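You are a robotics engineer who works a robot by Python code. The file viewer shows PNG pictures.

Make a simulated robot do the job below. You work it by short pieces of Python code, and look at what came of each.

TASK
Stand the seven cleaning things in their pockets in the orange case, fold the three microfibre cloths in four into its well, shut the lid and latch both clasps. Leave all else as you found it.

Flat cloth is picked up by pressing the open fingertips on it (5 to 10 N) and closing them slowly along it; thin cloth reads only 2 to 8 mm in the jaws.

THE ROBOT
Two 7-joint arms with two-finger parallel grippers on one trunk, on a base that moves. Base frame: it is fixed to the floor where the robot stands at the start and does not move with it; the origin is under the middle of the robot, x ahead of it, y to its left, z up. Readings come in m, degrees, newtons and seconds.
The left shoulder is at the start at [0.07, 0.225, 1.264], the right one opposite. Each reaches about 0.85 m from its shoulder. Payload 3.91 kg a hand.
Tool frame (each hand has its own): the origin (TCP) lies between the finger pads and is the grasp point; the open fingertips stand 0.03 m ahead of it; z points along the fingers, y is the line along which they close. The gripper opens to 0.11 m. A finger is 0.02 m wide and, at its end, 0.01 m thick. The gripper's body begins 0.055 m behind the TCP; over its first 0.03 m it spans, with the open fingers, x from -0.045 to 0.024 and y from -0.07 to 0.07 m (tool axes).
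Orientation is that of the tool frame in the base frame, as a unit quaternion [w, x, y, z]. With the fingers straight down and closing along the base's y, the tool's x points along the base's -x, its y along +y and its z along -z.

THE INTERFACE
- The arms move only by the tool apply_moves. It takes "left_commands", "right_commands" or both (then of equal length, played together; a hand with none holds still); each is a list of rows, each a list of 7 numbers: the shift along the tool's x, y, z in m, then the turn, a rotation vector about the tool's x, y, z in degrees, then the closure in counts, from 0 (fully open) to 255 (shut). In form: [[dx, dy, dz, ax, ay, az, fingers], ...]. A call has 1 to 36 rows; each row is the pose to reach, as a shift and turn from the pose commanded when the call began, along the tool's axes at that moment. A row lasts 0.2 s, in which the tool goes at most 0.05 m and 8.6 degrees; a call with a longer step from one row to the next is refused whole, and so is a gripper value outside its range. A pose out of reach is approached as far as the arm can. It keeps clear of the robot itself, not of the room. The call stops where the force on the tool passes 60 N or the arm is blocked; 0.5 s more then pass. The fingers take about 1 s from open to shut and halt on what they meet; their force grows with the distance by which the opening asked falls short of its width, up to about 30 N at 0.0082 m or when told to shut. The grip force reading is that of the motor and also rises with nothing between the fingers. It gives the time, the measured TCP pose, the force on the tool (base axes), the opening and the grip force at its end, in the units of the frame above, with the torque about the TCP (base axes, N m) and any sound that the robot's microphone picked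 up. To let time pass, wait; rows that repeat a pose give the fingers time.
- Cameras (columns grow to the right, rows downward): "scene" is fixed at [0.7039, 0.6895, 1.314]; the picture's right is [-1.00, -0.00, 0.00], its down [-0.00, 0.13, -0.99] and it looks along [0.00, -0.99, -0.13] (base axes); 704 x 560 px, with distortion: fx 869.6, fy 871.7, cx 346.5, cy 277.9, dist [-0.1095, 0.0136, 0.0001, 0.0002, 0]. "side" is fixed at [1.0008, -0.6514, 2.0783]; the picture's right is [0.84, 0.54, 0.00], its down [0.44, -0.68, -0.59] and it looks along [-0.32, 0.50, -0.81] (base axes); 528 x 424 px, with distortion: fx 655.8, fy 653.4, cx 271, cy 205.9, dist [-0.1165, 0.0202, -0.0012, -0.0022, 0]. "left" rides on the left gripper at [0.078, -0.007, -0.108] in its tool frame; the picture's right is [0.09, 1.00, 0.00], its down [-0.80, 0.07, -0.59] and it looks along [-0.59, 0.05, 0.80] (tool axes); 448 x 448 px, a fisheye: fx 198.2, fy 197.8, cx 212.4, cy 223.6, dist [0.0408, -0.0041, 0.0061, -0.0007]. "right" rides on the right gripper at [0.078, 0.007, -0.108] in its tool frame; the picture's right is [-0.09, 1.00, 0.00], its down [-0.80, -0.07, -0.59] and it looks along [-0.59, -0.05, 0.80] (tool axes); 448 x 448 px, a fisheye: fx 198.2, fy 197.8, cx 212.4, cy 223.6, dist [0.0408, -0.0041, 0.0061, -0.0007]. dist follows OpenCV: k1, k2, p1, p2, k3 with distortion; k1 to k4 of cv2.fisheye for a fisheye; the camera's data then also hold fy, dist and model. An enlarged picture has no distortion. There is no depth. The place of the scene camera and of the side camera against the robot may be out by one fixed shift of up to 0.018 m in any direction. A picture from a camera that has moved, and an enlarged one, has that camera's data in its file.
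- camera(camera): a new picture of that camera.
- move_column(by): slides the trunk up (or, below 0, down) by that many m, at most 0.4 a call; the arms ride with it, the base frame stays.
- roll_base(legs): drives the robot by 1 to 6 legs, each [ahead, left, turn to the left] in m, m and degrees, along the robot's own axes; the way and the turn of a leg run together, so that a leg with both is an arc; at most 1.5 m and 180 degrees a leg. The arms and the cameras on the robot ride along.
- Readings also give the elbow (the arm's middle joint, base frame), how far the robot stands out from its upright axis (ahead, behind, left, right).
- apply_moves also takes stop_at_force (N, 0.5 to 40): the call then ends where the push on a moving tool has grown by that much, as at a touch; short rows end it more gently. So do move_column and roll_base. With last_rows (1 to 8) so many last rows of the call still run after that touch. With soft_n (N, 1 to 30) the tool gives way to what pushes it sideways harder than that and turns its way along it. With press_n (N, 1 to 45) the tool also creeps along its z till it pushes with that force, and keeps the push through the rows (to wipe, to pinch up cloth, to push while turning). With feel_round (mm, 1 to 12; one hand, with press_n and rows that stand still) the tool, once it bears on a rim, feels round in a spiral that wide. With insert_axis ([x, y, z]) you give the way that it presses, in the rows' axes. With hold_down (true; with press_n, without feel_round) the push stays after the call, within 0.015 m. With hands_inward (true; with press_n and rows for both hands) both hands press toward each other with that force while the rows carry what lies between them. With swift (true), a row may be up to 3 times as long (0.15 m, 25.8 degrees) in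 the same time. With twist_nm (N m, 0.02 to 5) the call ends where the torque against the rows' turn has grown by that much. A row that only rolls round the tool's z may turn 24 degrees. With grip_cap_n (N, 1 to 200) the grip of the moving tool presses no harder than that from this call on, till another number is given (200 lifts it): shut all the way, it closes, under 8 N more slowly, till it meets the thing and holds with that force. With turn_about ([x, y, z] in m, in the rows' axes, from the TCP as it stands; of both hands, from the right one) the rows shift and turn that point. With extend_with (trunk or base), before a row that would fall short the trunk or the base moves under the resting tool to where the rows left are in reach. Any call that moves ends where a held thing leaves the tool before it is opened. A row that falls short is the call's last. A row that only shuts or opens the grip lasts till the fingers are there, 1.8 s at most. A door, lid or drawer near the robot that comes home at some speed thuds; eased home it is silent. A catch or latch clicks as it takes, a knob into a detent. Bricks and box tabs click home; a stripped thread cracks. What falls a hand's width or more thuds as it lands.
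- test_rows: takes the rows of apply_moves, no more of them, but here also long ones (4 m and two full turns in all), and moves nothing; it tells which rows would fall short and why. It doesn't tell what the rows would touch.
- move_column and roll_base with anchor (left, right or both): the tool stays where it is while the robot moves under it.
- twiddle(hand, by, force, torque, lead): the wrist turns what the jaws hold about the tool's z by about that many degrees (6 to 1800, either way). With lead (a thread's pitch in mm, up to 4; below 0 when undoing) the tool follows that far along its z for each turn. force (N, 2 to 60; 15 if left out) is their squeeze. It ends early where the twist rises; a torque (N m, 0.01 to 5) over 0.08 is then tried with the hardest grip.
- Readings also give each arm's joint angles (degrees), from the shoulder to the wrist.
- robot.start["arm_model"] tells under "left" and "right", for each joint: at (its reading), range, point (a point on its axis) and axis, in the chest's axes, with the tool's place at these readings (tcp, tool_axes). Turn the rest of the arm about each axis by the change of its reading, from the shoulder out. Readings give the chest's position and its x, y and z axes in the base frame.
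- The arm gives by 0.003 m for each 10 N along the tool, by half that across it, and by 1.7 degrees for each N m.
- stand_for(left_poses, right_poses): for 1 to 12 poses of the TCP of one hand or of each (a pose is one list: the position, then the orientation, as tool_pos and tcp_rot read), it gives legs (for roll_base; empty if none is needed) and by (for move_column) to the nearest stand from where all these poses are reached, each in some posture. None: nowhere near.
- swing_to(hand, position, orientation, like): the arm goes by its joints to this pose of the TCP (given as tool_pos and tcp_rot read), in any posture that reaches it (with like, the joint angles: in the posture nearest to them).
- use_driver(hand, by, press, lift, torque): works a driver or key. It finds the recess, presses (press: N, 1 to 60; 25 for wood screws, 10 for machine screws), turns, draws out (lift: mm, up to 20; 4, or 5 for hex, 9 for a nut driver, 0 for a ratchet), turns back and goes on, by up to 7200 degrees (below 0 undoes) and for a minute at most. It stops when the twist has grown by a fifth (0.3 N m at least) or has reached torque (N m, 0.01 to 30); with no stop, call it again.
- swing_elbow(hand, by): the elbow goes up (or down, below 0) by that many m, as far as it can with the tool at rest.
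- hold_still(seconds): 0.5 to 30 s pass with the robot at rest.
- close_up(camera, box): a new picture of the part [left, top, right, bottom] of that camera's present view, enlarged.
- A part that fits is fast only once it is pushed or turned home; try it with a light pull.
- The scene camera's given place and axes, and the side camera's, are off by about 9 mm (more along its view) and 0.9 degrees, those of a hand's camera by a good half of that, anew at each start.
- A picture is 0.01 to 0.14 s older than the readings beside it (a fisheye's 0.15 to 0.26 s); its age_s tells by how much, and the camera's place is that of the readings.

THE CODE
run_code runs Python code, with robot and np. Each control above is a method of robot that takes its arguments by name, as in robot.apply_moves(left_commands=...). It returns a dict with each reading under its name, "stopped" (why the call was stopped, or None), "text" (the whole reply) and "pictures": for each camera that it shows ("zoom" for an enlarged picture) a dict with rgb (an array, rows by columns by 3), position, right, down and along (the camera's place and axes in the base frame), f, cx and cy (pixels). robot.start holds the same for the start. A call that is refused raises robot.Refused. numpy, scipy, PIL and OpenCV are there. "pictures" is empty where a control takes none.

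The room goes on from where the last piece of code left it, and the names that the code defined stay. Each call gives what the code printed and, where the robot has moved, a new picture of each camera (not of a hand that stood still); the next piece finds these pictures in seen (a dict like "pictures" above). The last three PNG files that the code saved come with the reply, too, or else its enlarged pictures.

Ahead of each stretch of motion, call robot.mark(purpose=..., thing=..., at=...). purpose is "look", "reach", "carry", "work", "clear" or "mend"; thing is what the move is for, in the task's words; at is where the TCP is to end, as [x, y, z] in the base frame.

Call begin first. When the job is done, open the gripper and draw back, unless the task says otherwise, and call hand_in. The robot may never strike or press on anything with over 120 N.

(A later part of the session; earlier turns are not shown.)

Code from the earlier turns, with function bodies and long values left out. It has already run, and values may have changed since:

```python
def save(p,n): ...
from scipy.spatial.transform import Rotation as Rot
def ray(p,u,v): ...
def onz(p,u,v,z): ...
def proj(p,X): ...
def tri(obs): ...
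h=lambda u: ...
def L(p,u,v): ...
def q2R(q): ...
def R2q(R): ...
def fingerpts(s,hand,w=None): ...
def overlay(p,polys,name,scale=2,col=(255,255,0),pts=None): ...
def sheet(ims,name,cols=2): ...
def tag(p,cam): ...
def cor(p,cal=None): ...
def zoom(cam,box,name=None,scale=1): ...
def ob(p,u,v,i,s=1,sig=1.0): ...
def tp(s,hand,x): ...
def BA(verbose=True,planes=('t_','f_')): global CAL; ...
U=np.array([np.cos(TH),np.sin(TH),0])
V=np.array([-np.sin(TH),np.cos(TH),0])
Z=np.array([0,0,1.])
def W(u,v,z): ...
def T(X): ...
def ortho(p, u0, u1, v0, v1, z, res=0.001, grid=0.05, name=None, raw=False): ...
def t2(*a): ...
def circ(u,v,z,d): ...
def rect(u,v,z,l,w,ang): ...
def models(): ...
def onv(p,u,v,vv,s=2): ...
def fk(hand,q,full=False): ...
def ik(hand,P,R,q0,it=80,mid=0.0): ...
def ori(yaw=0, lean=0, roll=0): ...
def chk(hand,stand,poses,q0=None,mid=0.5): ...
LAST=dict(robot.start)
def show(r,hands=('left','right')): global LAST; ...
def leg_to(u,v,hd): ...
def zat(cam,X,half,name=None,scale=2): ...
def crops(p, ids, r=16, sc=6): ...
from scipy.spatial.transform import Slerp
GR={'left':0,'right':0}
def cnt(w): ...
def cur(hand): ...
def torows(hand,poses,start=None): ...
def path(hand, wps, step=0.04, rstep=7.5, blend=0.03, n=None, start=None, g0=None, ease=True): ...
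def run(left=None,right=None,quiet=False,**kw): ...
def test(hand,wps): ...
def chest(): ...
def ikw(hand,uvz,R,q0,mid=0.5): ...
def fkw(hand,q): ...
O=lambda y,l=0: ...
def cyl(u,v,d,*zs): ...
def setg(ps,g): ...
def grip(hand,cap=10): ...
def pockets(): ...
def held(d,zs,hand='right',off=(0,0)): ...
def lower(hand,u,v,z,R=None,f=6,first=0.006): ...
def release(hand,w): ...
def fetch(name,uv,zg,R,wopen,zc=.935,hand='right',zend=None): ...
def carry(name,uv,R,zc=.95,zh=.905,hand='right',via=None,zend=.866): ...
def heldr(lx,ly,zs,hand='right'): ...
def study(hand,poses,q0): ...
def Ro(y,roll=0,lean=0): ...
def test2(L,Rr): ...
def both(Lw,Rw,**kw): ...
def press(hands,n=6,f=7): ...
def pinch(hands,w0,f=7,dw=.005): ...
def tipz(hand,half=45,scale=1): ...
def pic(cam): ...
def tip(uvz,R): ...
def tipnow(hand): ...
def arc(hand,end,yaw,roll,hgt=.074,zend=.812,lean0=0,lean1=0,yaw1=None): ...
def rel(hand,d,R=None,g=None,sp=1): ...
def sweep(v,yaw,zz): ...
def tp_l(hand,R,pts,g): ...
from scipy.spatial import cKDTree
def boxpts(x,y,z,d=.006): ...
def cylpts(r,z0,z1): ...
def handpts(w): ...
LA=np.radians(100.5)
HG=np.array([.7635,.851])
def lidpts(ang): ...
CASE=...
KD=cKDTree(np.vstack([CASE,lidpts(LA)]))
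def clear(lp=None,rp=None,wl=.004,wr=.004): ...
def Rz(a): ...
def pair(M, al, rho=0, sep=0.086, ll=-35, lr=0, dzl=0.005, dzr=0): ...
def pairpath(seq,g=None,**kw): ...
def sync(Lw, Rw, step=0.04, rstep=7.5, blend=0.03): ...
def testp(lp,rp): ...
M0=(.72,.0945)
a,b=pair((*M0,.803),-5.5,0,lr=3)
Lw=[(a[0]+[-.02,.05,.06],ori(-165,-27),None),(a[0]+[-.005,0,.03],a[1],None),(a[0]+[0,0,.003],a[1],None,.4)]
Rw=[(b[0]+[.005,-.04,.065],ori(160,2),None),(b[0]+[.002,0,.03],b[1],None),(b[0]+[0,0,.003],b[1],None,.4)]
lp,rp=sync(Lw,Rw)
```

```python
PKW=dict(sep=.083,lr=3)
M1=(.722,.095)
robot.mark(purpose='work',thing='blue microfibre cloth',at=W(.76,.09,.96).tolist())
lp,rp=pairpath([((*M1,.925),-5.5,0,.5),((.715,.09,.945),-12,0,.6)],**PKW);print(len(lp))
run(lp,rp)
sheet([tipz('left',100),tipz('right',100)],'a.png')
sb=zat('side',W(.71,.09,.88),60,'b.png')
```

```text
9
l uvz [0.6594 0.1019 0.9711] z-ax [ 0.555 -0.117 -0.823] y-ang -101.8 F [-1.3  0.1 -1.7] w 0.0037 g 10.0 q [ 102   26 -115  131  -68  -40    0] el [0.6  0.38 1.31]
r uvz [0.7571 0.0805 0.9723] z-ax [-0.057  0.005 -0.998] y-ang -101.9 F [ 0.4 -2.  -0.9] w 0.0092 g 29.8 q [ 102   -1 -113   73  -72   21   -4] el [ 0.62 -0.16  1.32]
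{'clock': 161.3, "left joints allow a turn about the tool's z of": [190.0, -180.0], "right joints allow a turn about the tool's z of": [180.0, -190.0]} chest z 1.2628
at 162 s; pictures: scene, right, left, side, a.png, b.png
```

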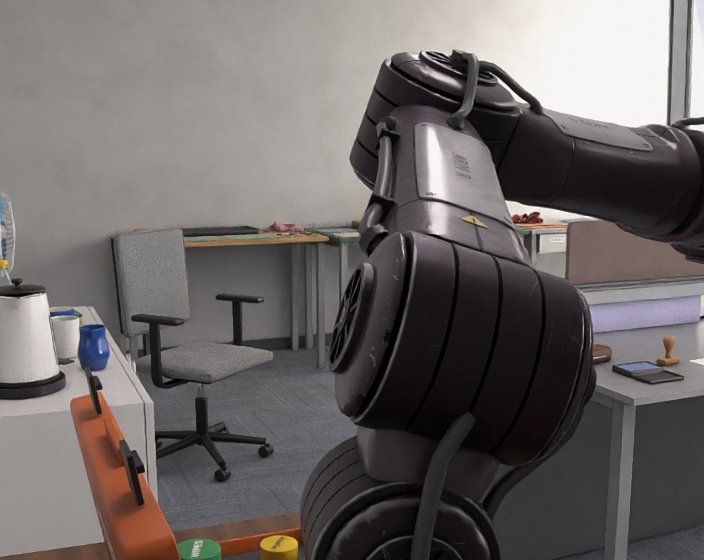

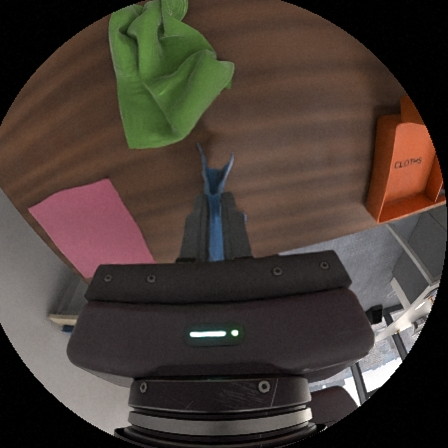

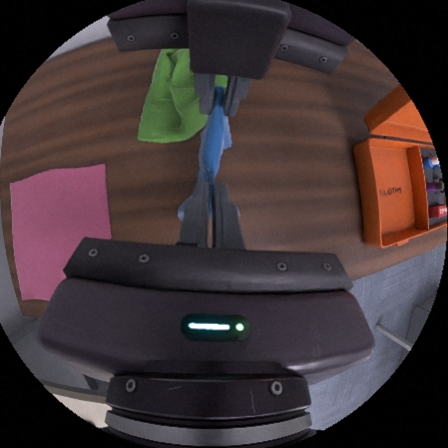

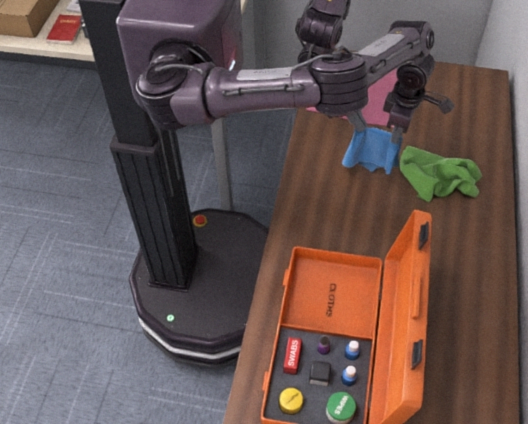

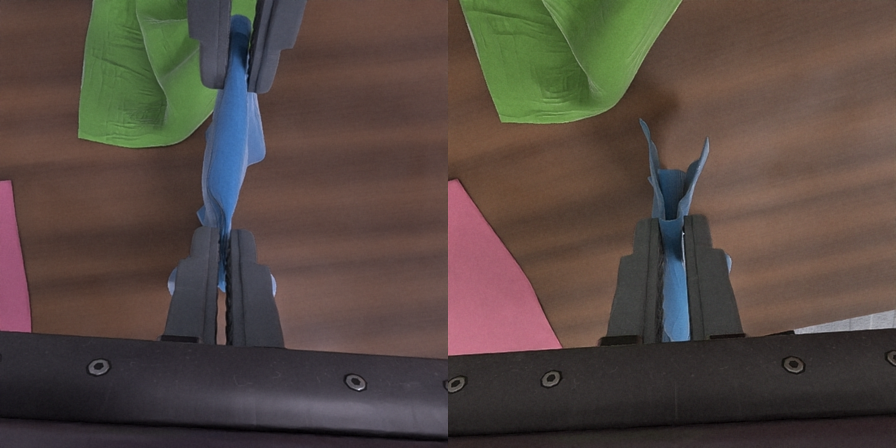

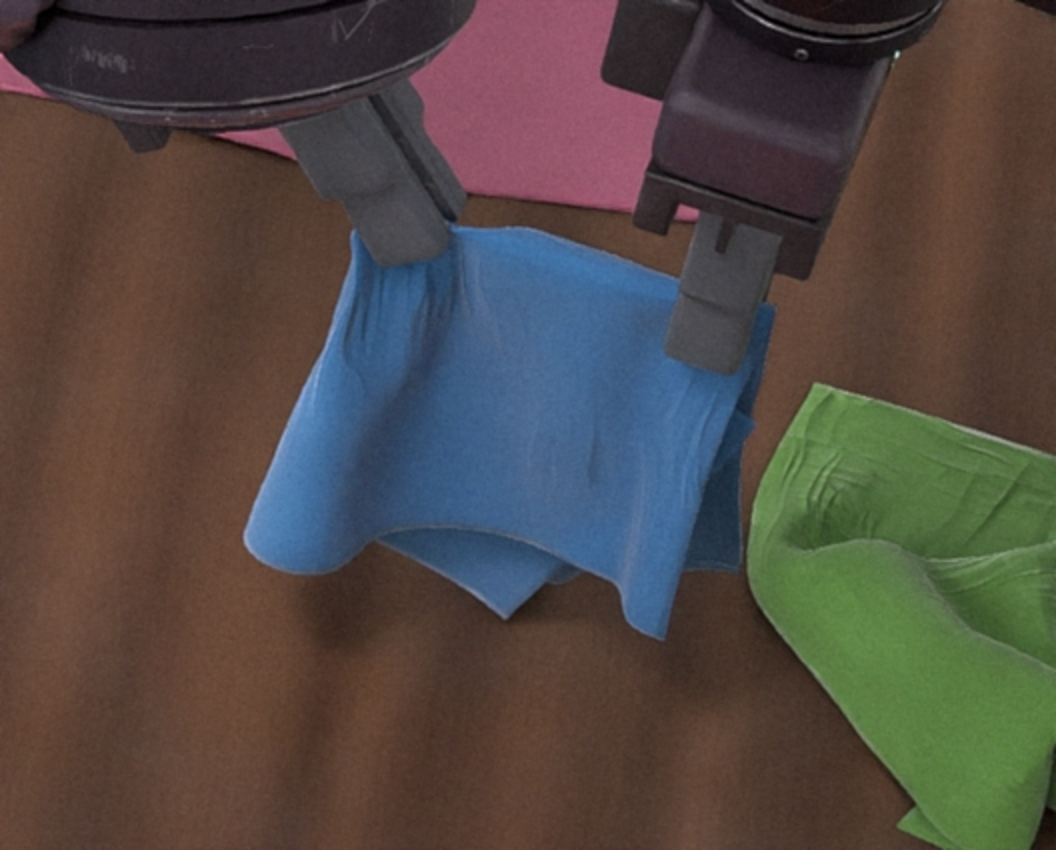

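```python
zr=zat('right',W(.76,.08,.88),42,'a.png')
sb=zat('side',W(.72,.085,.87),42,'b.png')
zl=zat('left',W(.71,.09,.9),60,'c.png')
print(T(onz(cor(sb),100,100,.85)))
```

```text
[0.6501 0.1515 0.85  ]
at 162 s; pictures: a.png, b.png, c.png
```

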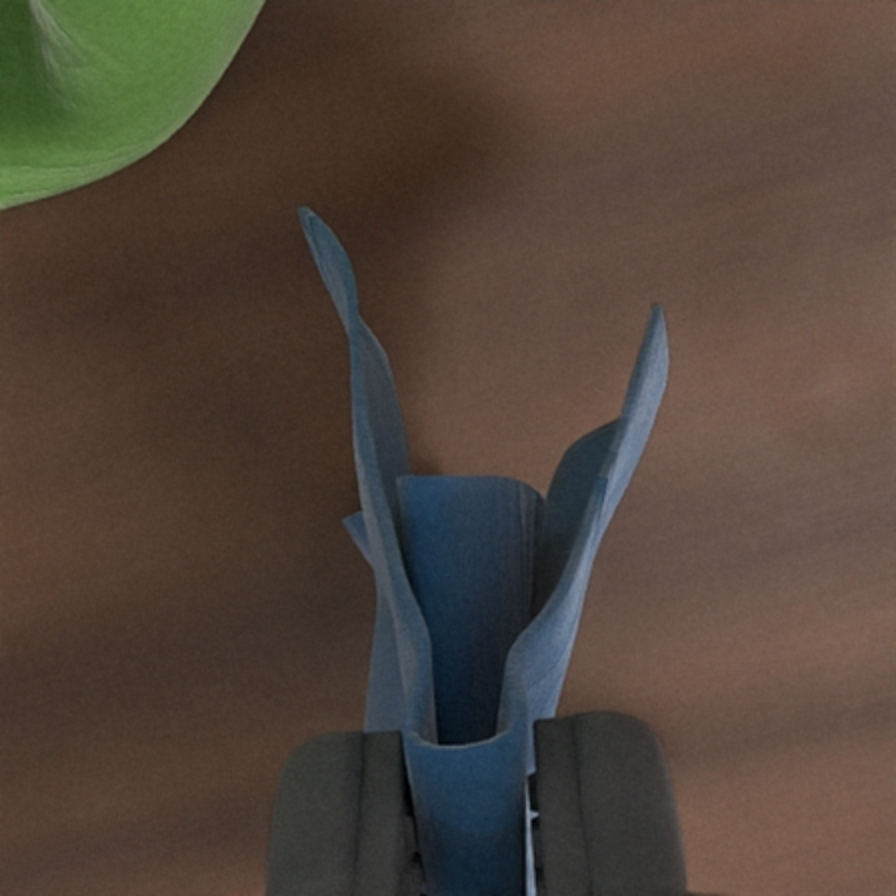

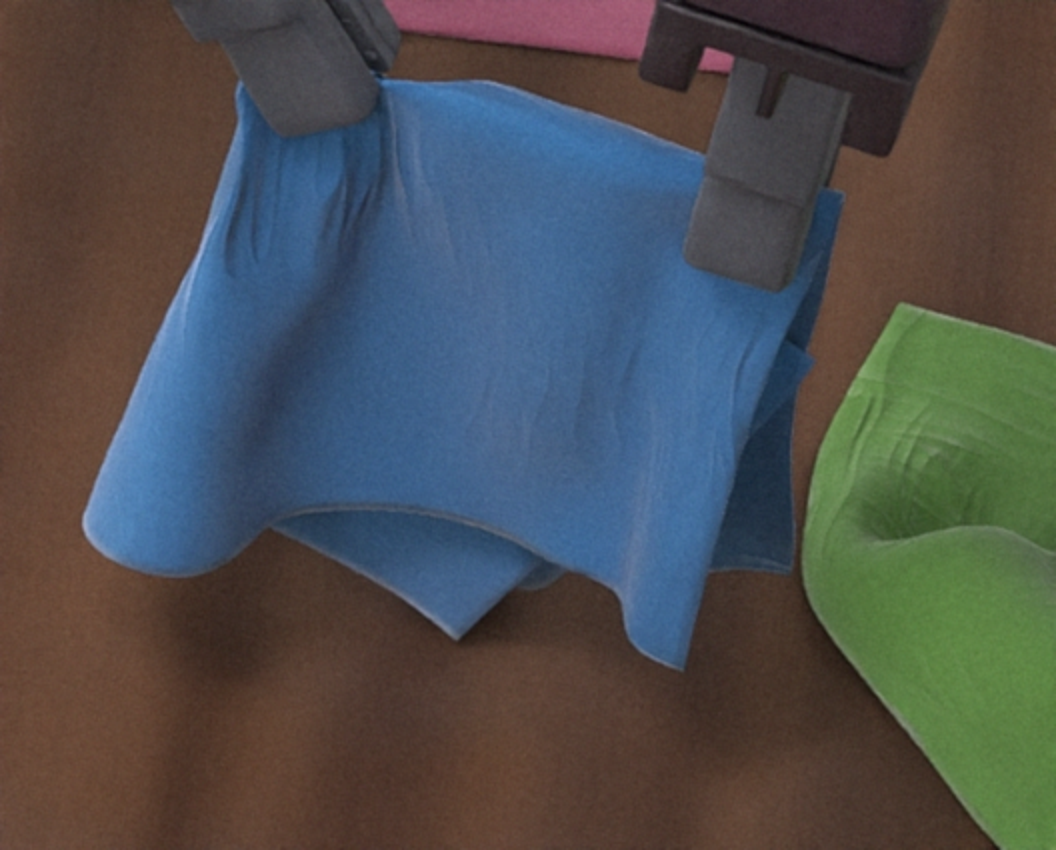

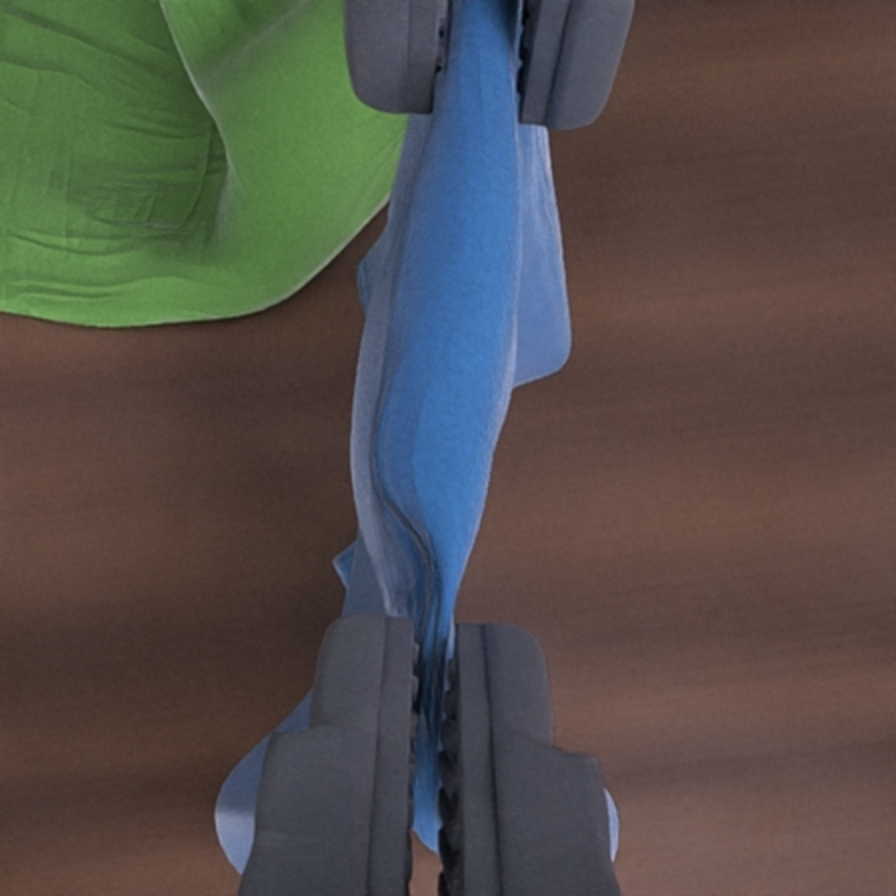

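```python
robot.mark(purpose='mend',thing='blue microfibre cloth',at=W(.76,.08,.97).tolist())
al=-12;dd=T(Rz(al)@U)
def slope(s,ll,lr,tl,rad=.082):
    Rl,Rr=ori(180+al,ll),ori(180+al,lr);s=np.radians(s)
    tr=np.array(tl)+rad*(np.cos(s)*dd-[0,0,np.sin(s)])
    return (tip(tl,Rl),Rl,None),(tip(tr,Rr),Rr,None)
a1,b1=slope(22,-31,14,(.68,.098,.978));a2,b2=slope(45,-27,26,(.685,.097,1.003))
lp,rp=sync([a1,a2],[b1,b2],step=.015,rstep=4,blend=.01);print(clear(lp,rp,.004,.01))
run(lp,rp)
zr=zat('right',W(.73,.08,.9),60,'a.png')
sb=zat('side',W(.71,.085,.92),50,'b.png')
```

```text
[[280 279 278 276 275 273 272]
 [203 201 199 198 197 196 195]
 [ 25  28  33  39  44  51  54]]
l uvz [0.6715 0.0997 1.0298] z-ax [ 0.444 -0.092 -0.891] y-ang -102.3 F [-0.3 -0.1 -2.5] w 0.0037 g 9.8 q [ 113   28 -110  130  -70  -17   -2] el [0.58 0.39 1.36]
r uvz [0.7546 0.0826 0.9714] z-ax [-0.431  0.096 -0.897] y-ang -101.8 F [-0.5 -1.   0.6] w 0.0092 g 29.3 q [ 100  -12 -130   49  -72   60  -19] el [ 0.61 -0.1   1.3 ]
{'clock': 164.4, "left joints allow a turn about the tool's z of": [180.0, -180.0], "right joints allow a turn about the tool's z of": [200.0, -180.0]} chest z 1.2625
at 165 s; pictures: scene, right, left, side, a.png, b.png
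```

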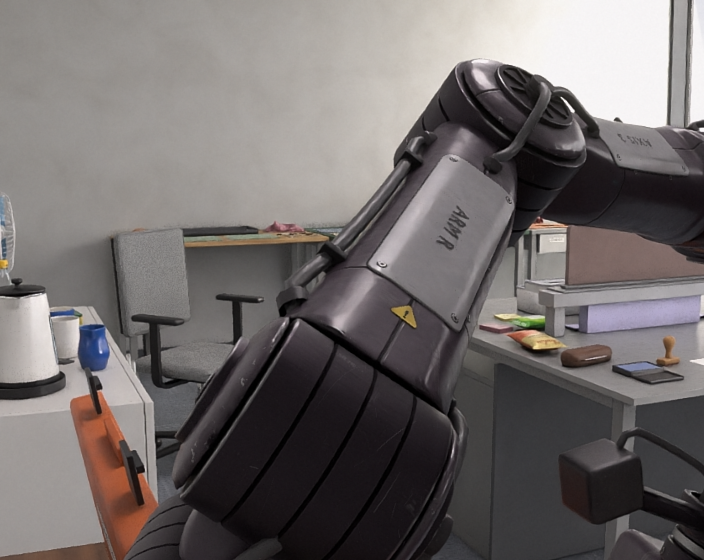

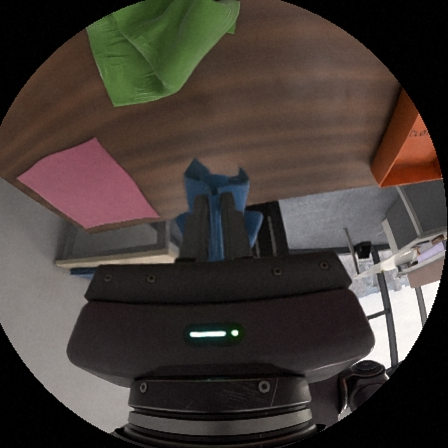

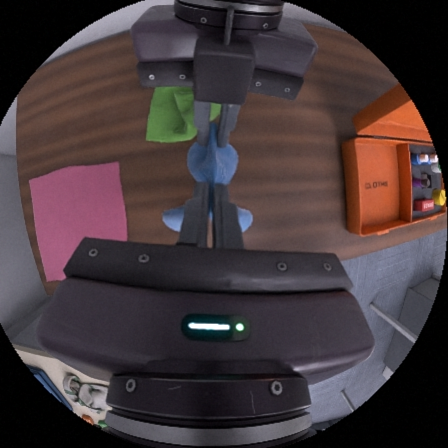

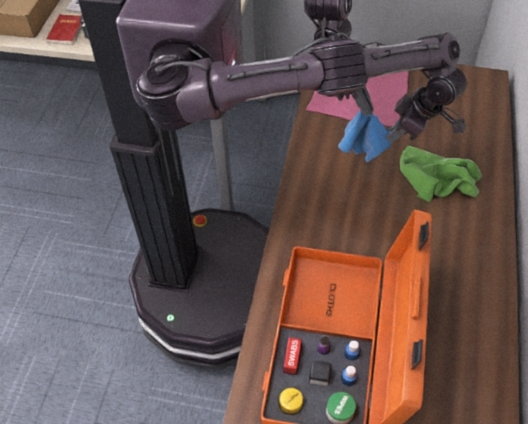

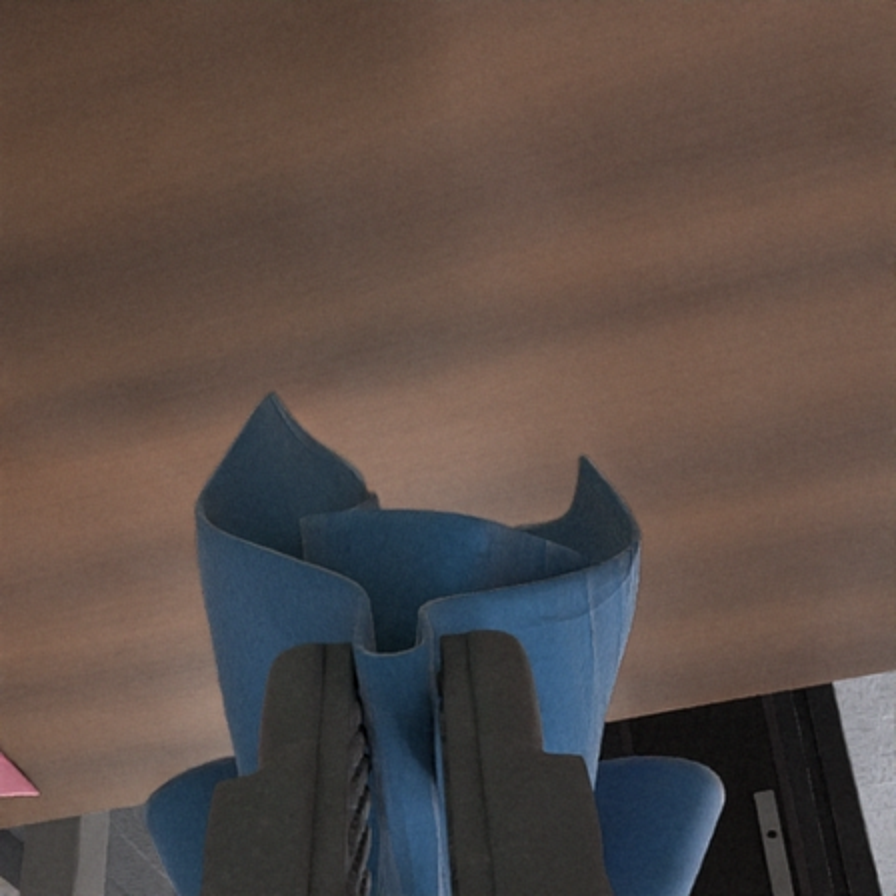

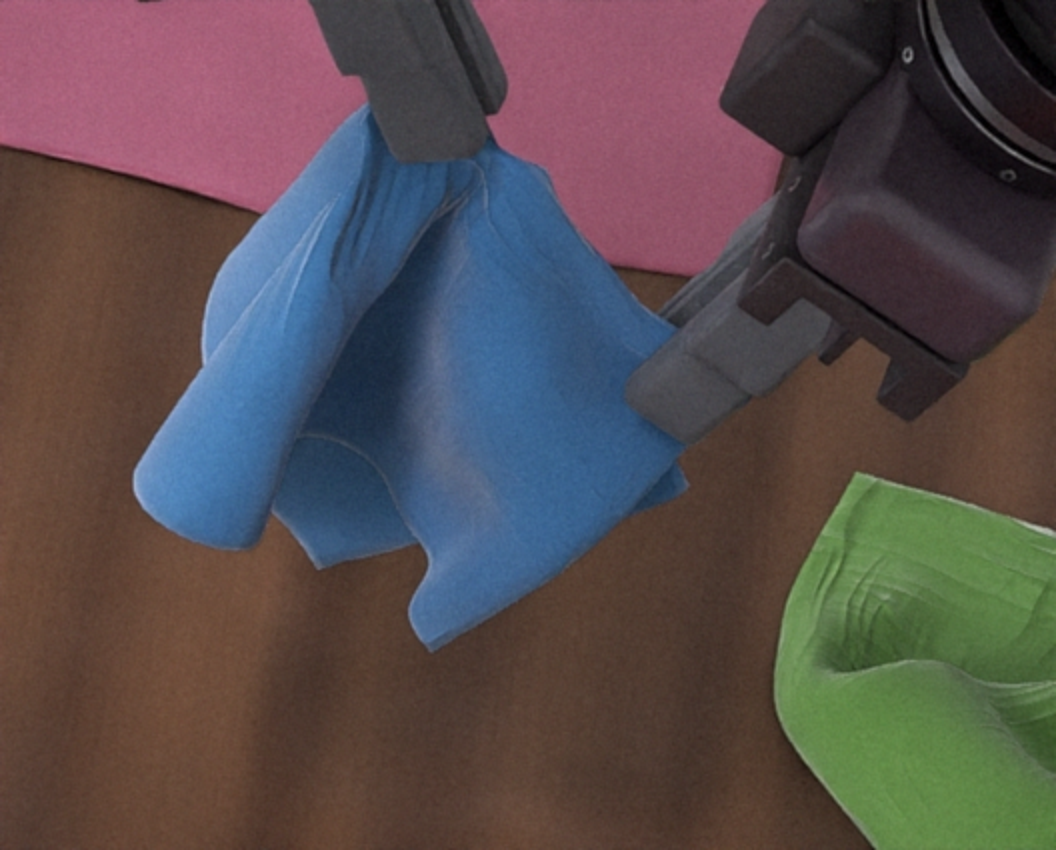

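```python
def onsph(p,u,v,C,rad,s=2):
    o,d=ray(cor(p),(u+.5)/s-.5,(v+.5)/s-.5);o,d=T(o),T(d);oc=o-C;b_=oc@d;D_=b_*b_-(oc@oc-rad*rad)
    if D_<0: return 'miss',o-b_*d
    return o+(-b_-np.sqrt(D_))*d,o+(-b_+np.sqrt(D_))*d
C=tipnow('left')+[-.013,.002,.008];print(C,tipnow('right'))
for n,uv in(('outer apex',(390,652)),('inner mid',(430,513)),('inner L',(302,517)),('inner R',(580,560))):
    print(n,onsph(zr,*uv,C,.118))
print(t2((zr,390,652,2),(sb,688,487,2)))
zl=zat('left',W(.72,.09,.95),70,'a.png')
```

```text
[0.6719 0.0989 1.0111] [0.7417 0.0855 0.9445]
outer apex (array([0.7763, 0.0766, 0.9608]), array([0.6855, 0.1002, 0.8939]))
inner mid ('miss', array([0.7489, 0.0776, 0.9203]))
inner L ('miss', array([0.754 , 0.0932, 0.9208]))
inner R (array([0.7555, 0.0591, 0.938 ]), array([0.7216, 0.0613, 0.9109]))
(array([0.7448, 0.0783, 0.9291]), 10.1)
at 165 s; pictures: a.png
```

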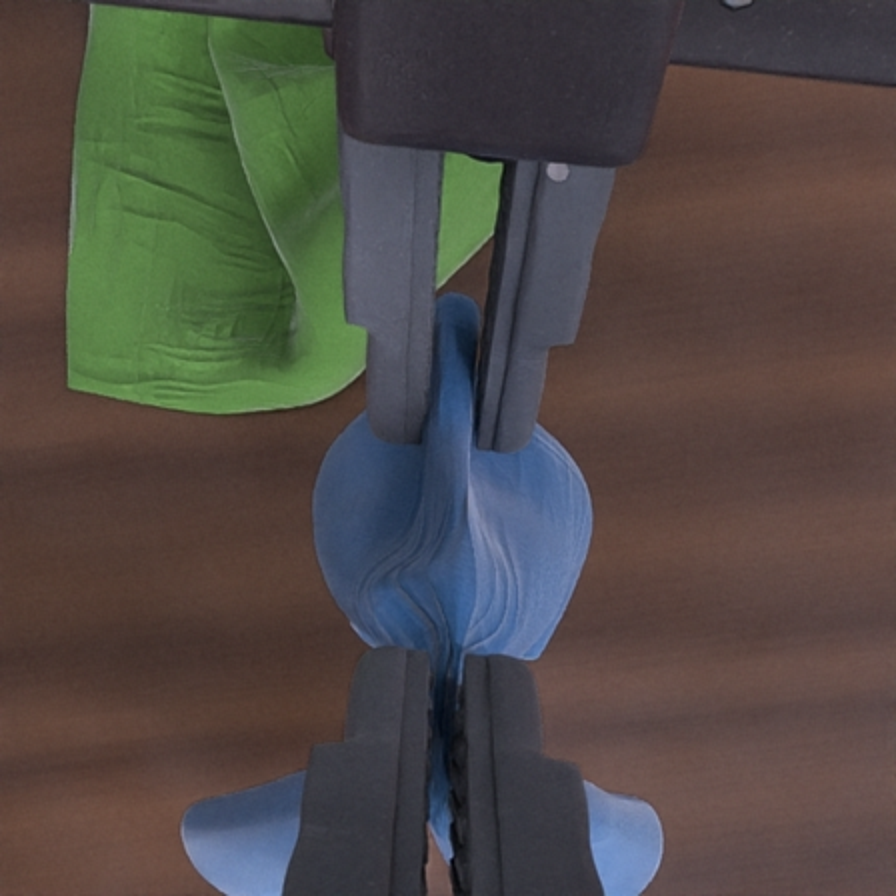

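```python
release('right',.072)
zr=zat('right',W(.73,.08,.92),70,'a.png')
sb=zat('side',W(.71,.085,.92),50,'b.png')
zl=zat('left',W(.72,.09,.95),70,'c.png')
```

```text
{'clock': 166.2, "right joints allow a turn about the tool's z of": [200.0, -180.0]} chest z 1.2625
at 167 s; pictures: scene, right, side, a.png, b.png, c.png
```

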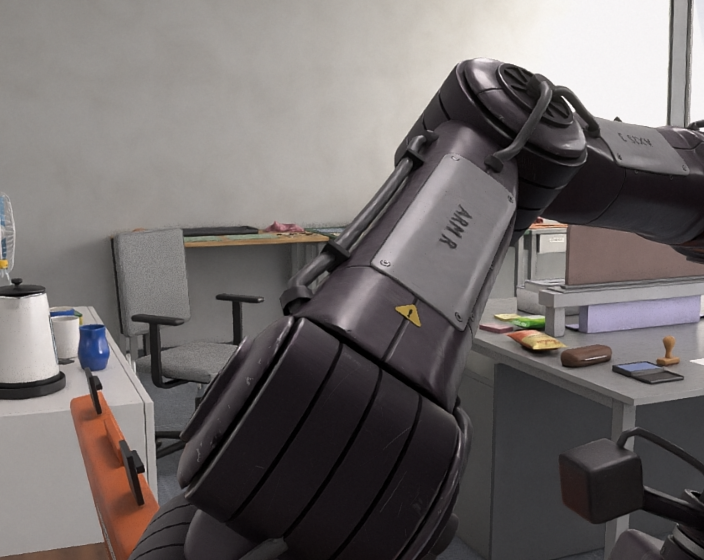

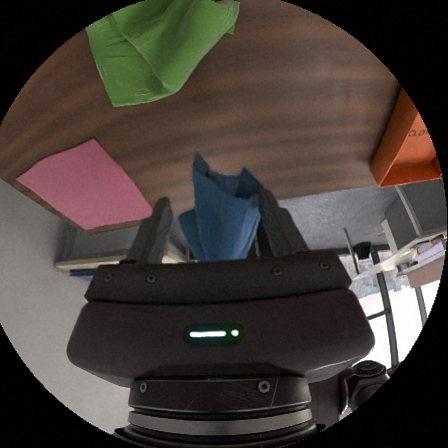

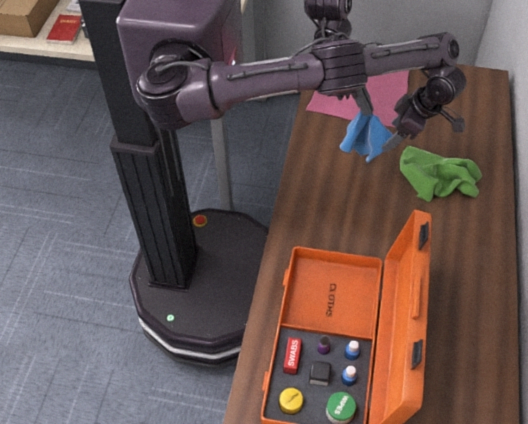

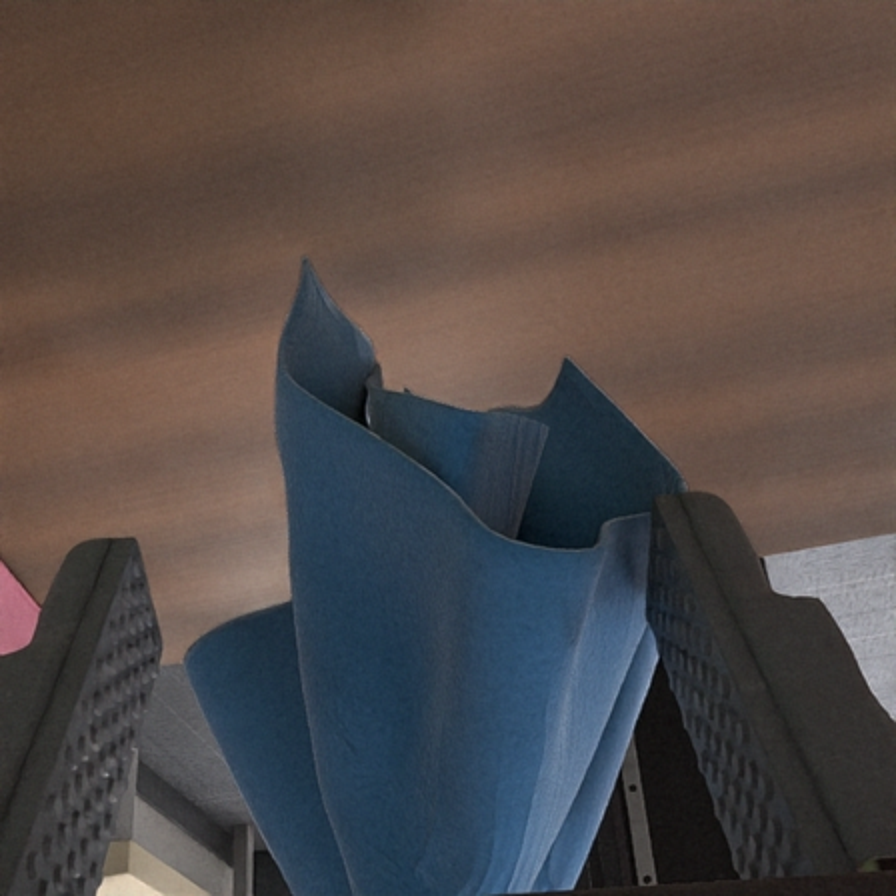

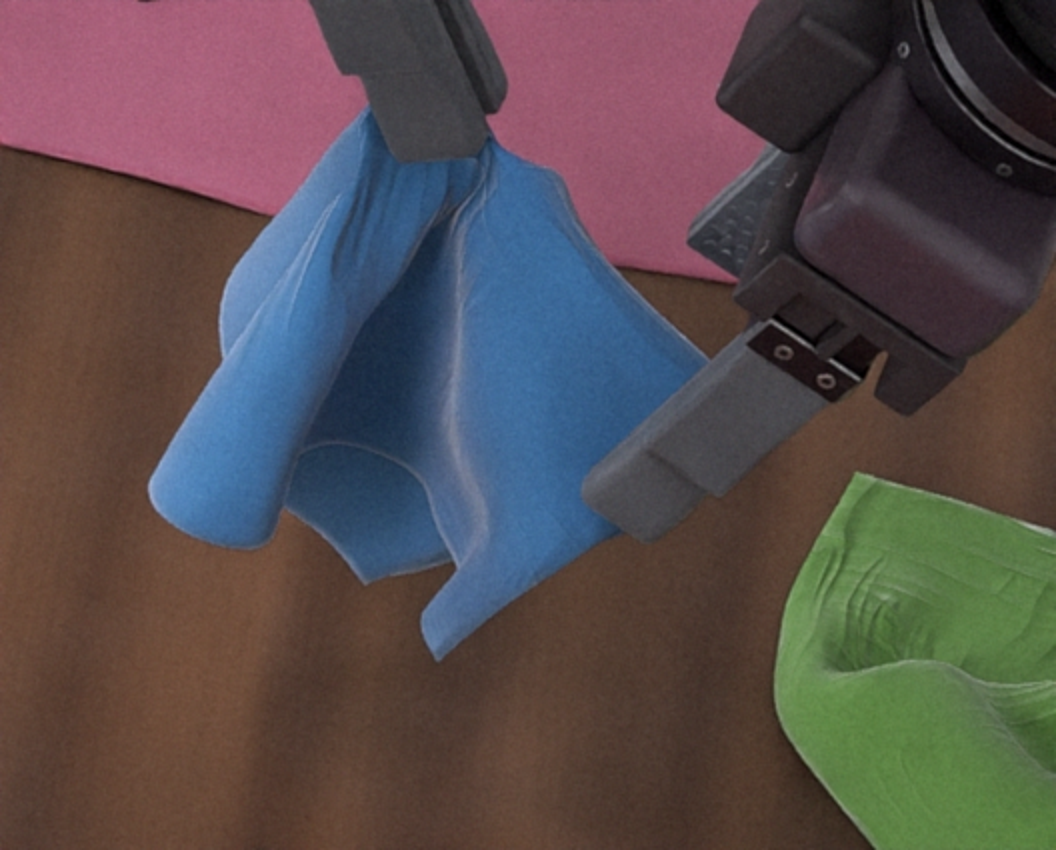

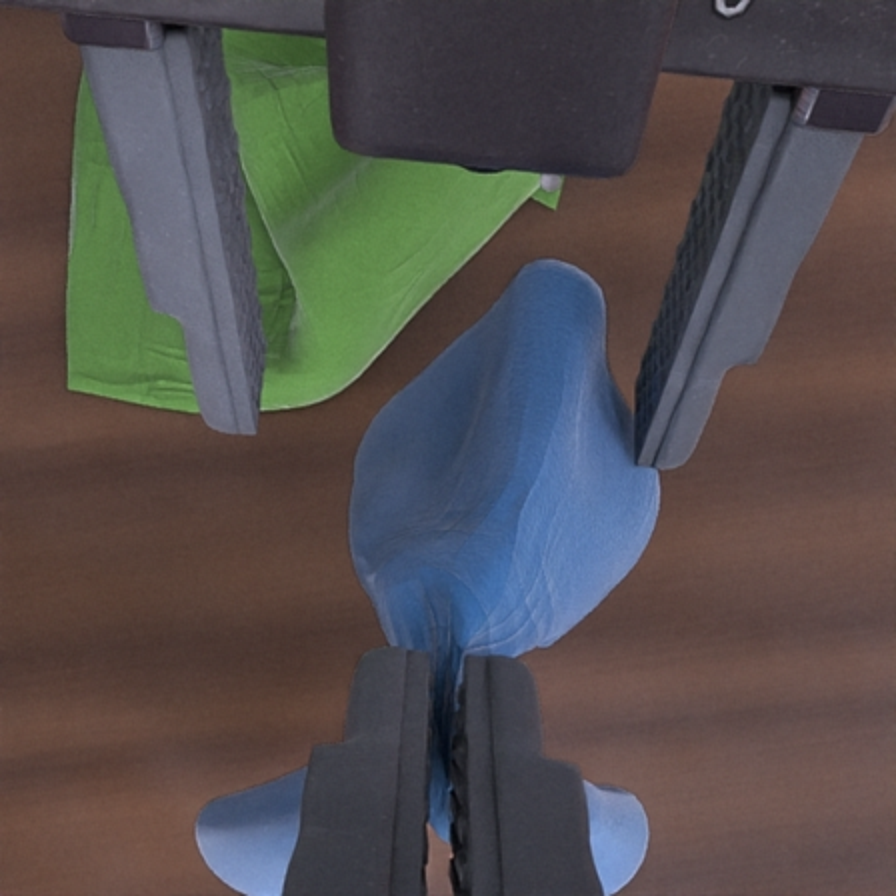

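```python
print('B',t2((zr,567,358,2),(sb,437,660,2)))
print('A?',t2((zr,305,258,2),(sb,367,583,2)),'inner?',t2((zr,406,390,2),(sb,367,583,2)))
C=tipnow('left')+[-.013,.002,.008]
for n,uv in(('A',(305,258)),('B',(567,358)),('in',(406,390))): print(n,onsph(zr,*uv,C,.172))
print(onsph(sb,367,583,C,.172))
z1=zat('right',W(.70,.08,.86),35,'a.png')
```

```text
B (array([0.6982, 0.0567, 0.8692]), 0.3)
A? (array([0.683 , 0.1221, 0.8087]), 6.2) inner? (array([0.6796, 0.0948, 0.8497]), 0.9)
A (array([0.8391, 0.0643, 0.9914]), array([0.7197, 0.1061, 0.8462]))
B (array([0.8372, 0.053 , 0.9994]), array([0.6712, 0.0577, 0.8443]))
in (array([0.839 , 0.0598, 1.0009]), array([0.6677, 0.098 , 0.8393]))
(array([ 0.6798, -0.0708,  1.0384]), array([0.68  , 0.1026, 0.8395]))
at 167 s; pictures: a.png
```

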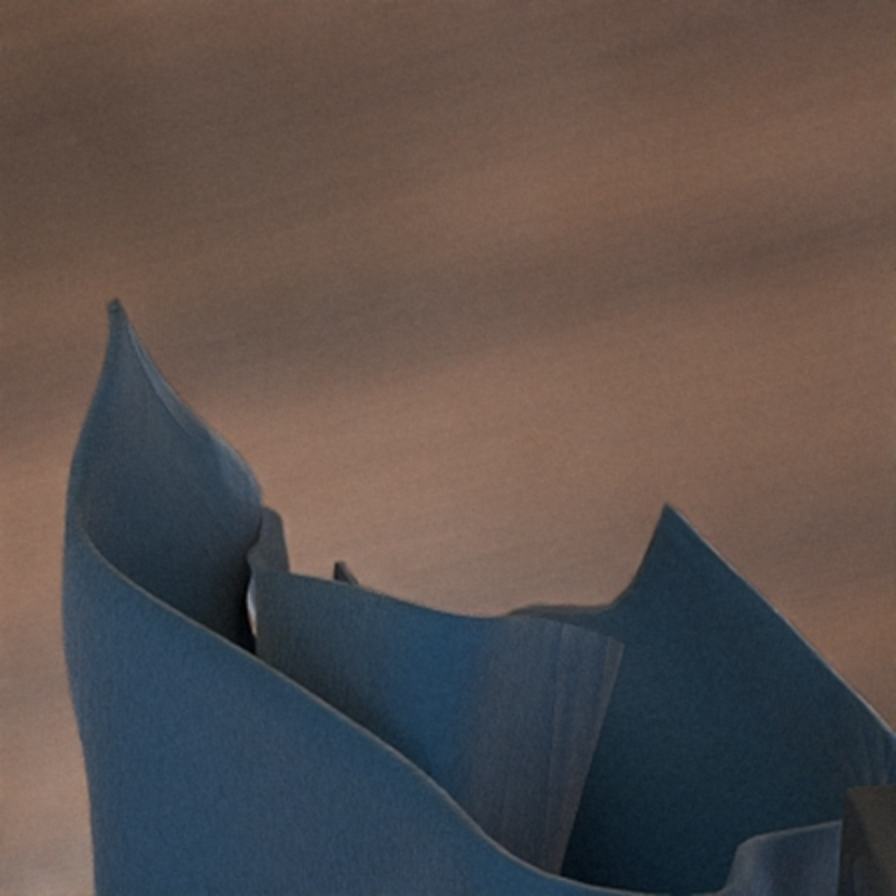

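```python
al=-72;dd=T(Rz(al)@U);nn=T(Rz(al)@V)
def loc(tl,al,d,n,z): return np.array(tl)+d*T(Rz(al)@U)+n*T(Rz(al)@V)+[0,0,z]
tl1=(.68,.11,1.04);tl2=(.665,.12,1.10)
Lw=[(tip(tipnow('left'),cur('left')[1]),cur('left')[1],None),(tip(tl1,ori(180-42,-27)),ori(180-42,-27),None),(tip(tl2,ori(180+al,-27)),ori(180+al,-27),None)]
R0=ori(168,30);Rm=ori(180-42,48);Re=ori(180+al,65)
Rw=[(tip(tipnow('right')+[.022,-.008,.012],R0),R0,None),(tip(loc(tl1,-42,.105,-.03,-.085),Rm),Rm,cnt(.05)),(tip(loc(tl2,al,.085,-.038,-.108),Re),Re,cnt(.034))]
lp,rp=sync(Lw,Rw,step=.025,rstep=6);print(len(lp),clear(lp,rp,.004,.05));
r=robot.test_rows(left_commands=torows('left',lp),right_commands=torows('right',rp));print(r['text'])
if r['text'].startswith('every'):
    robot.mark(purpose='mend',thing='blue microfibre cloth',at=W(*Rw[-1][0]).tolist())
    run(lp,rp);robot.hold_still(seconds=.5)
    Bp=loc(tl2,al,.021,-.036,-.134)
    zr=zat('right',W(*Bp)+[0,0,.03],60,'a.png');sb=zat('side',W(*Bp)+[0,0,.04],50,'b.png');zl=zat('left',W(*Bp),70,'c.png')
```

```text
15 [[272 274 280 288 297 304 307 310 314 318 322 326 331 334 335]
 [194 185 169 151 133 111  87  63  44  28  14   5  11  24  29]
 [ 61  75  81  86  92 100 110 117 119 118 119 120 122 125 126]]
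every row is in reach
l uvz [0.6609 0.132  1.1266] z-ax [ 0.14  -0.431 -0.891] y-ang -161.8 F [ 0.  -2.3 -1. ] w 0.0035 g 9.5 q [ 123   56 -105  129  -59   20  -80] el [0.48 0.5  1.36]
r uvz [0.6634 0.0013 1.0043] z-ax [-0.275  0.866 -0.418] y-ang -162.4 F [-0.6 -1.4 -1.1] w 0.0336 g 0.1 q [ 63  54 -78 105 -48  38  38] el [ 0.5  -0.41  1.18]
{'clock': 171.7, "left joints allow a turn about the tool's z of": [90.0, -250.0], "right joints allow a turn about the tool's z of": [140.0, -240.0]} chest z 1.2621
at 173 s; pictures: scene, right, left, side, a.png, b.png, c.png
```

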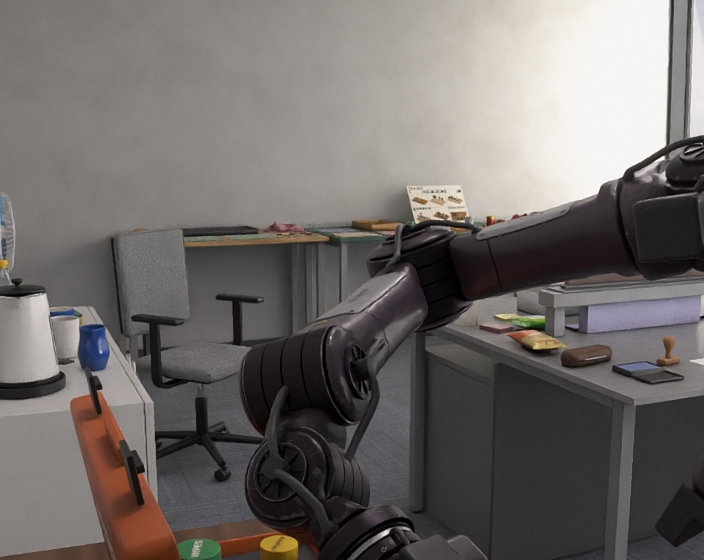

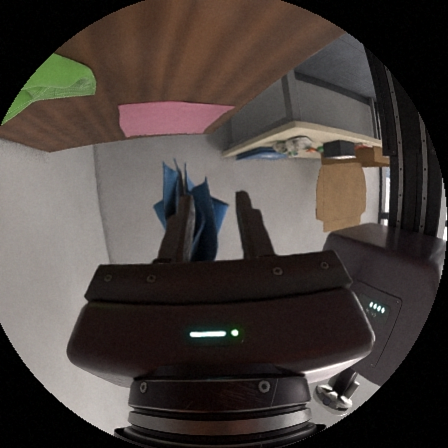

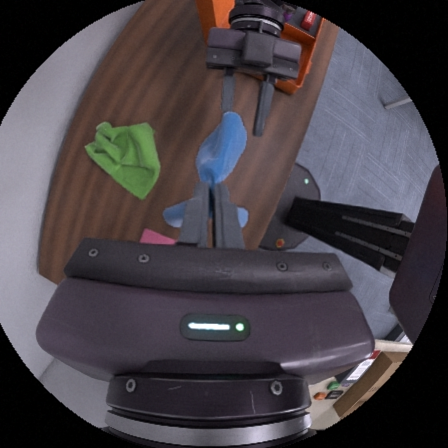

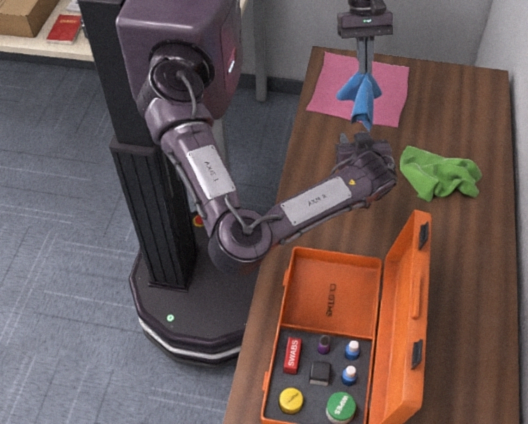

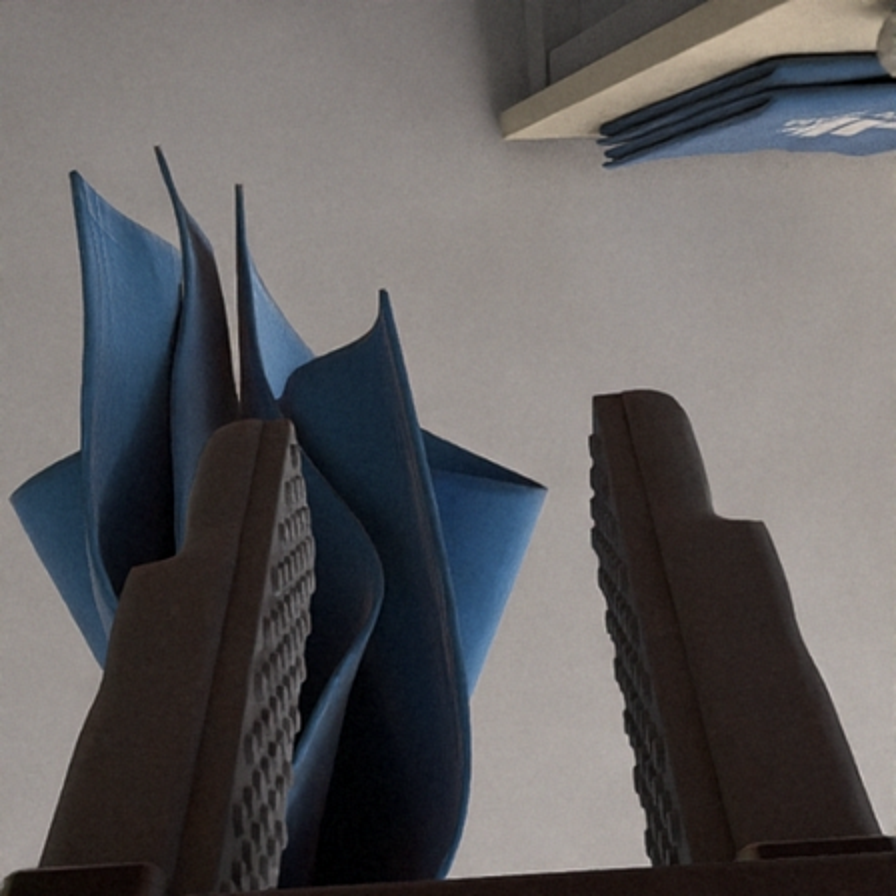

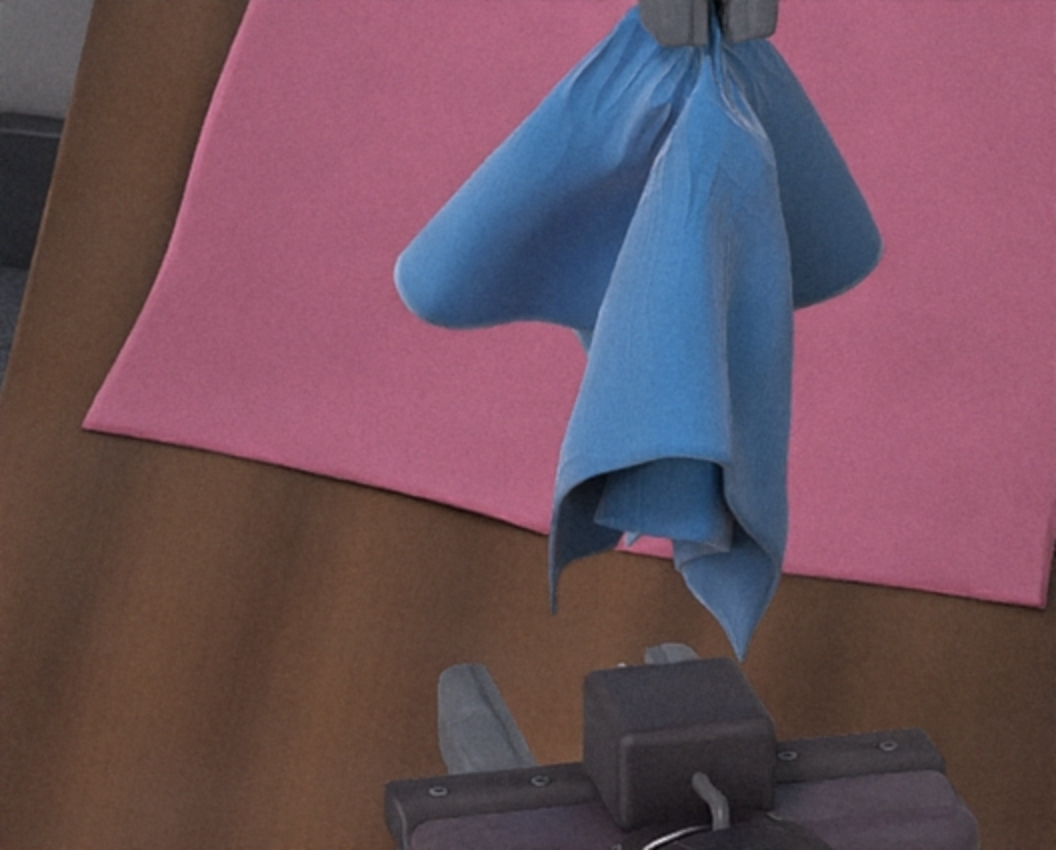

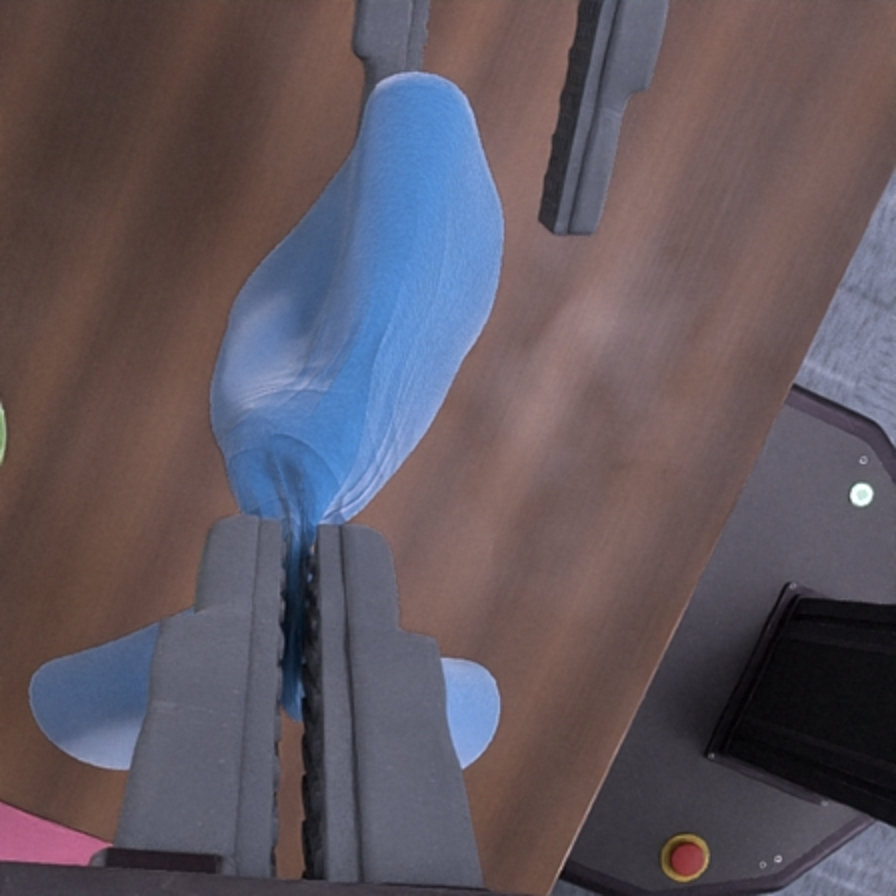

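```python
B,e=t2((zr,383,292,2),(sb,553,612,2));print(B,e)
print('A',t2((zr,75,172,2),(sb,741,660,2)),'inner',t2((zr,239,186,2),(sb,629,546,2)),t2((zr,383,590,2),(sb,596,520,2)))
p,R=cur('right');print('B in tool',R.T@(W(*B)-p))
for uv in((420,420),(450,580),(340,355),(290,385)):
    o,d=ray(cor(zr),h(uv[0]),h(uv[1]));o=R.T@(o-p);d=R.T@d
    print(uv,[ (o+d*(zz-o[2])/d[2]).round(4) for zz in(.06,.08,.10)])
```

```text
[0.6492 0.0722 0.9675] 0.5
A (array([0.6914, 0.084 , 0.9471]), 0.1) inner (array([0.6629, 0.1149, 0.9467]), 0.2) (array([0.6561, 0.0603, 1.01  ]), 0.3)
B in tool [ 0.0034 -0.0079  0.0807]
(420, 420) [array([-0.0074, -0.0038,  0.06  ]), array([-0.0181, -0.0048,  0.08  ]), array([-0.0287, -0.0058,  0.1   ])]
(450, 580) [array([-0.0352, -0.0017,  0.06  ]), array([-0.0491, -0.0025,  0.08  ]), array([-0.063 , -0.0032,  0.1   ])]
(340, 355) [array([ 0.0035, -0.0138,  0.06  ]), array([-0.0059, -0.016 ,  0.08  ]), array([-0.0153, -0.0182,  0.1   ])]
(290, 385) [array([-0.0004, -0.0213,  0.06  ]), array([-0.0103, -0.0243,  0.08  ]), array([-0.0201, -0.0274,  0.1   ])]
at 173 s; pictures: none, as the robot has not moved
```

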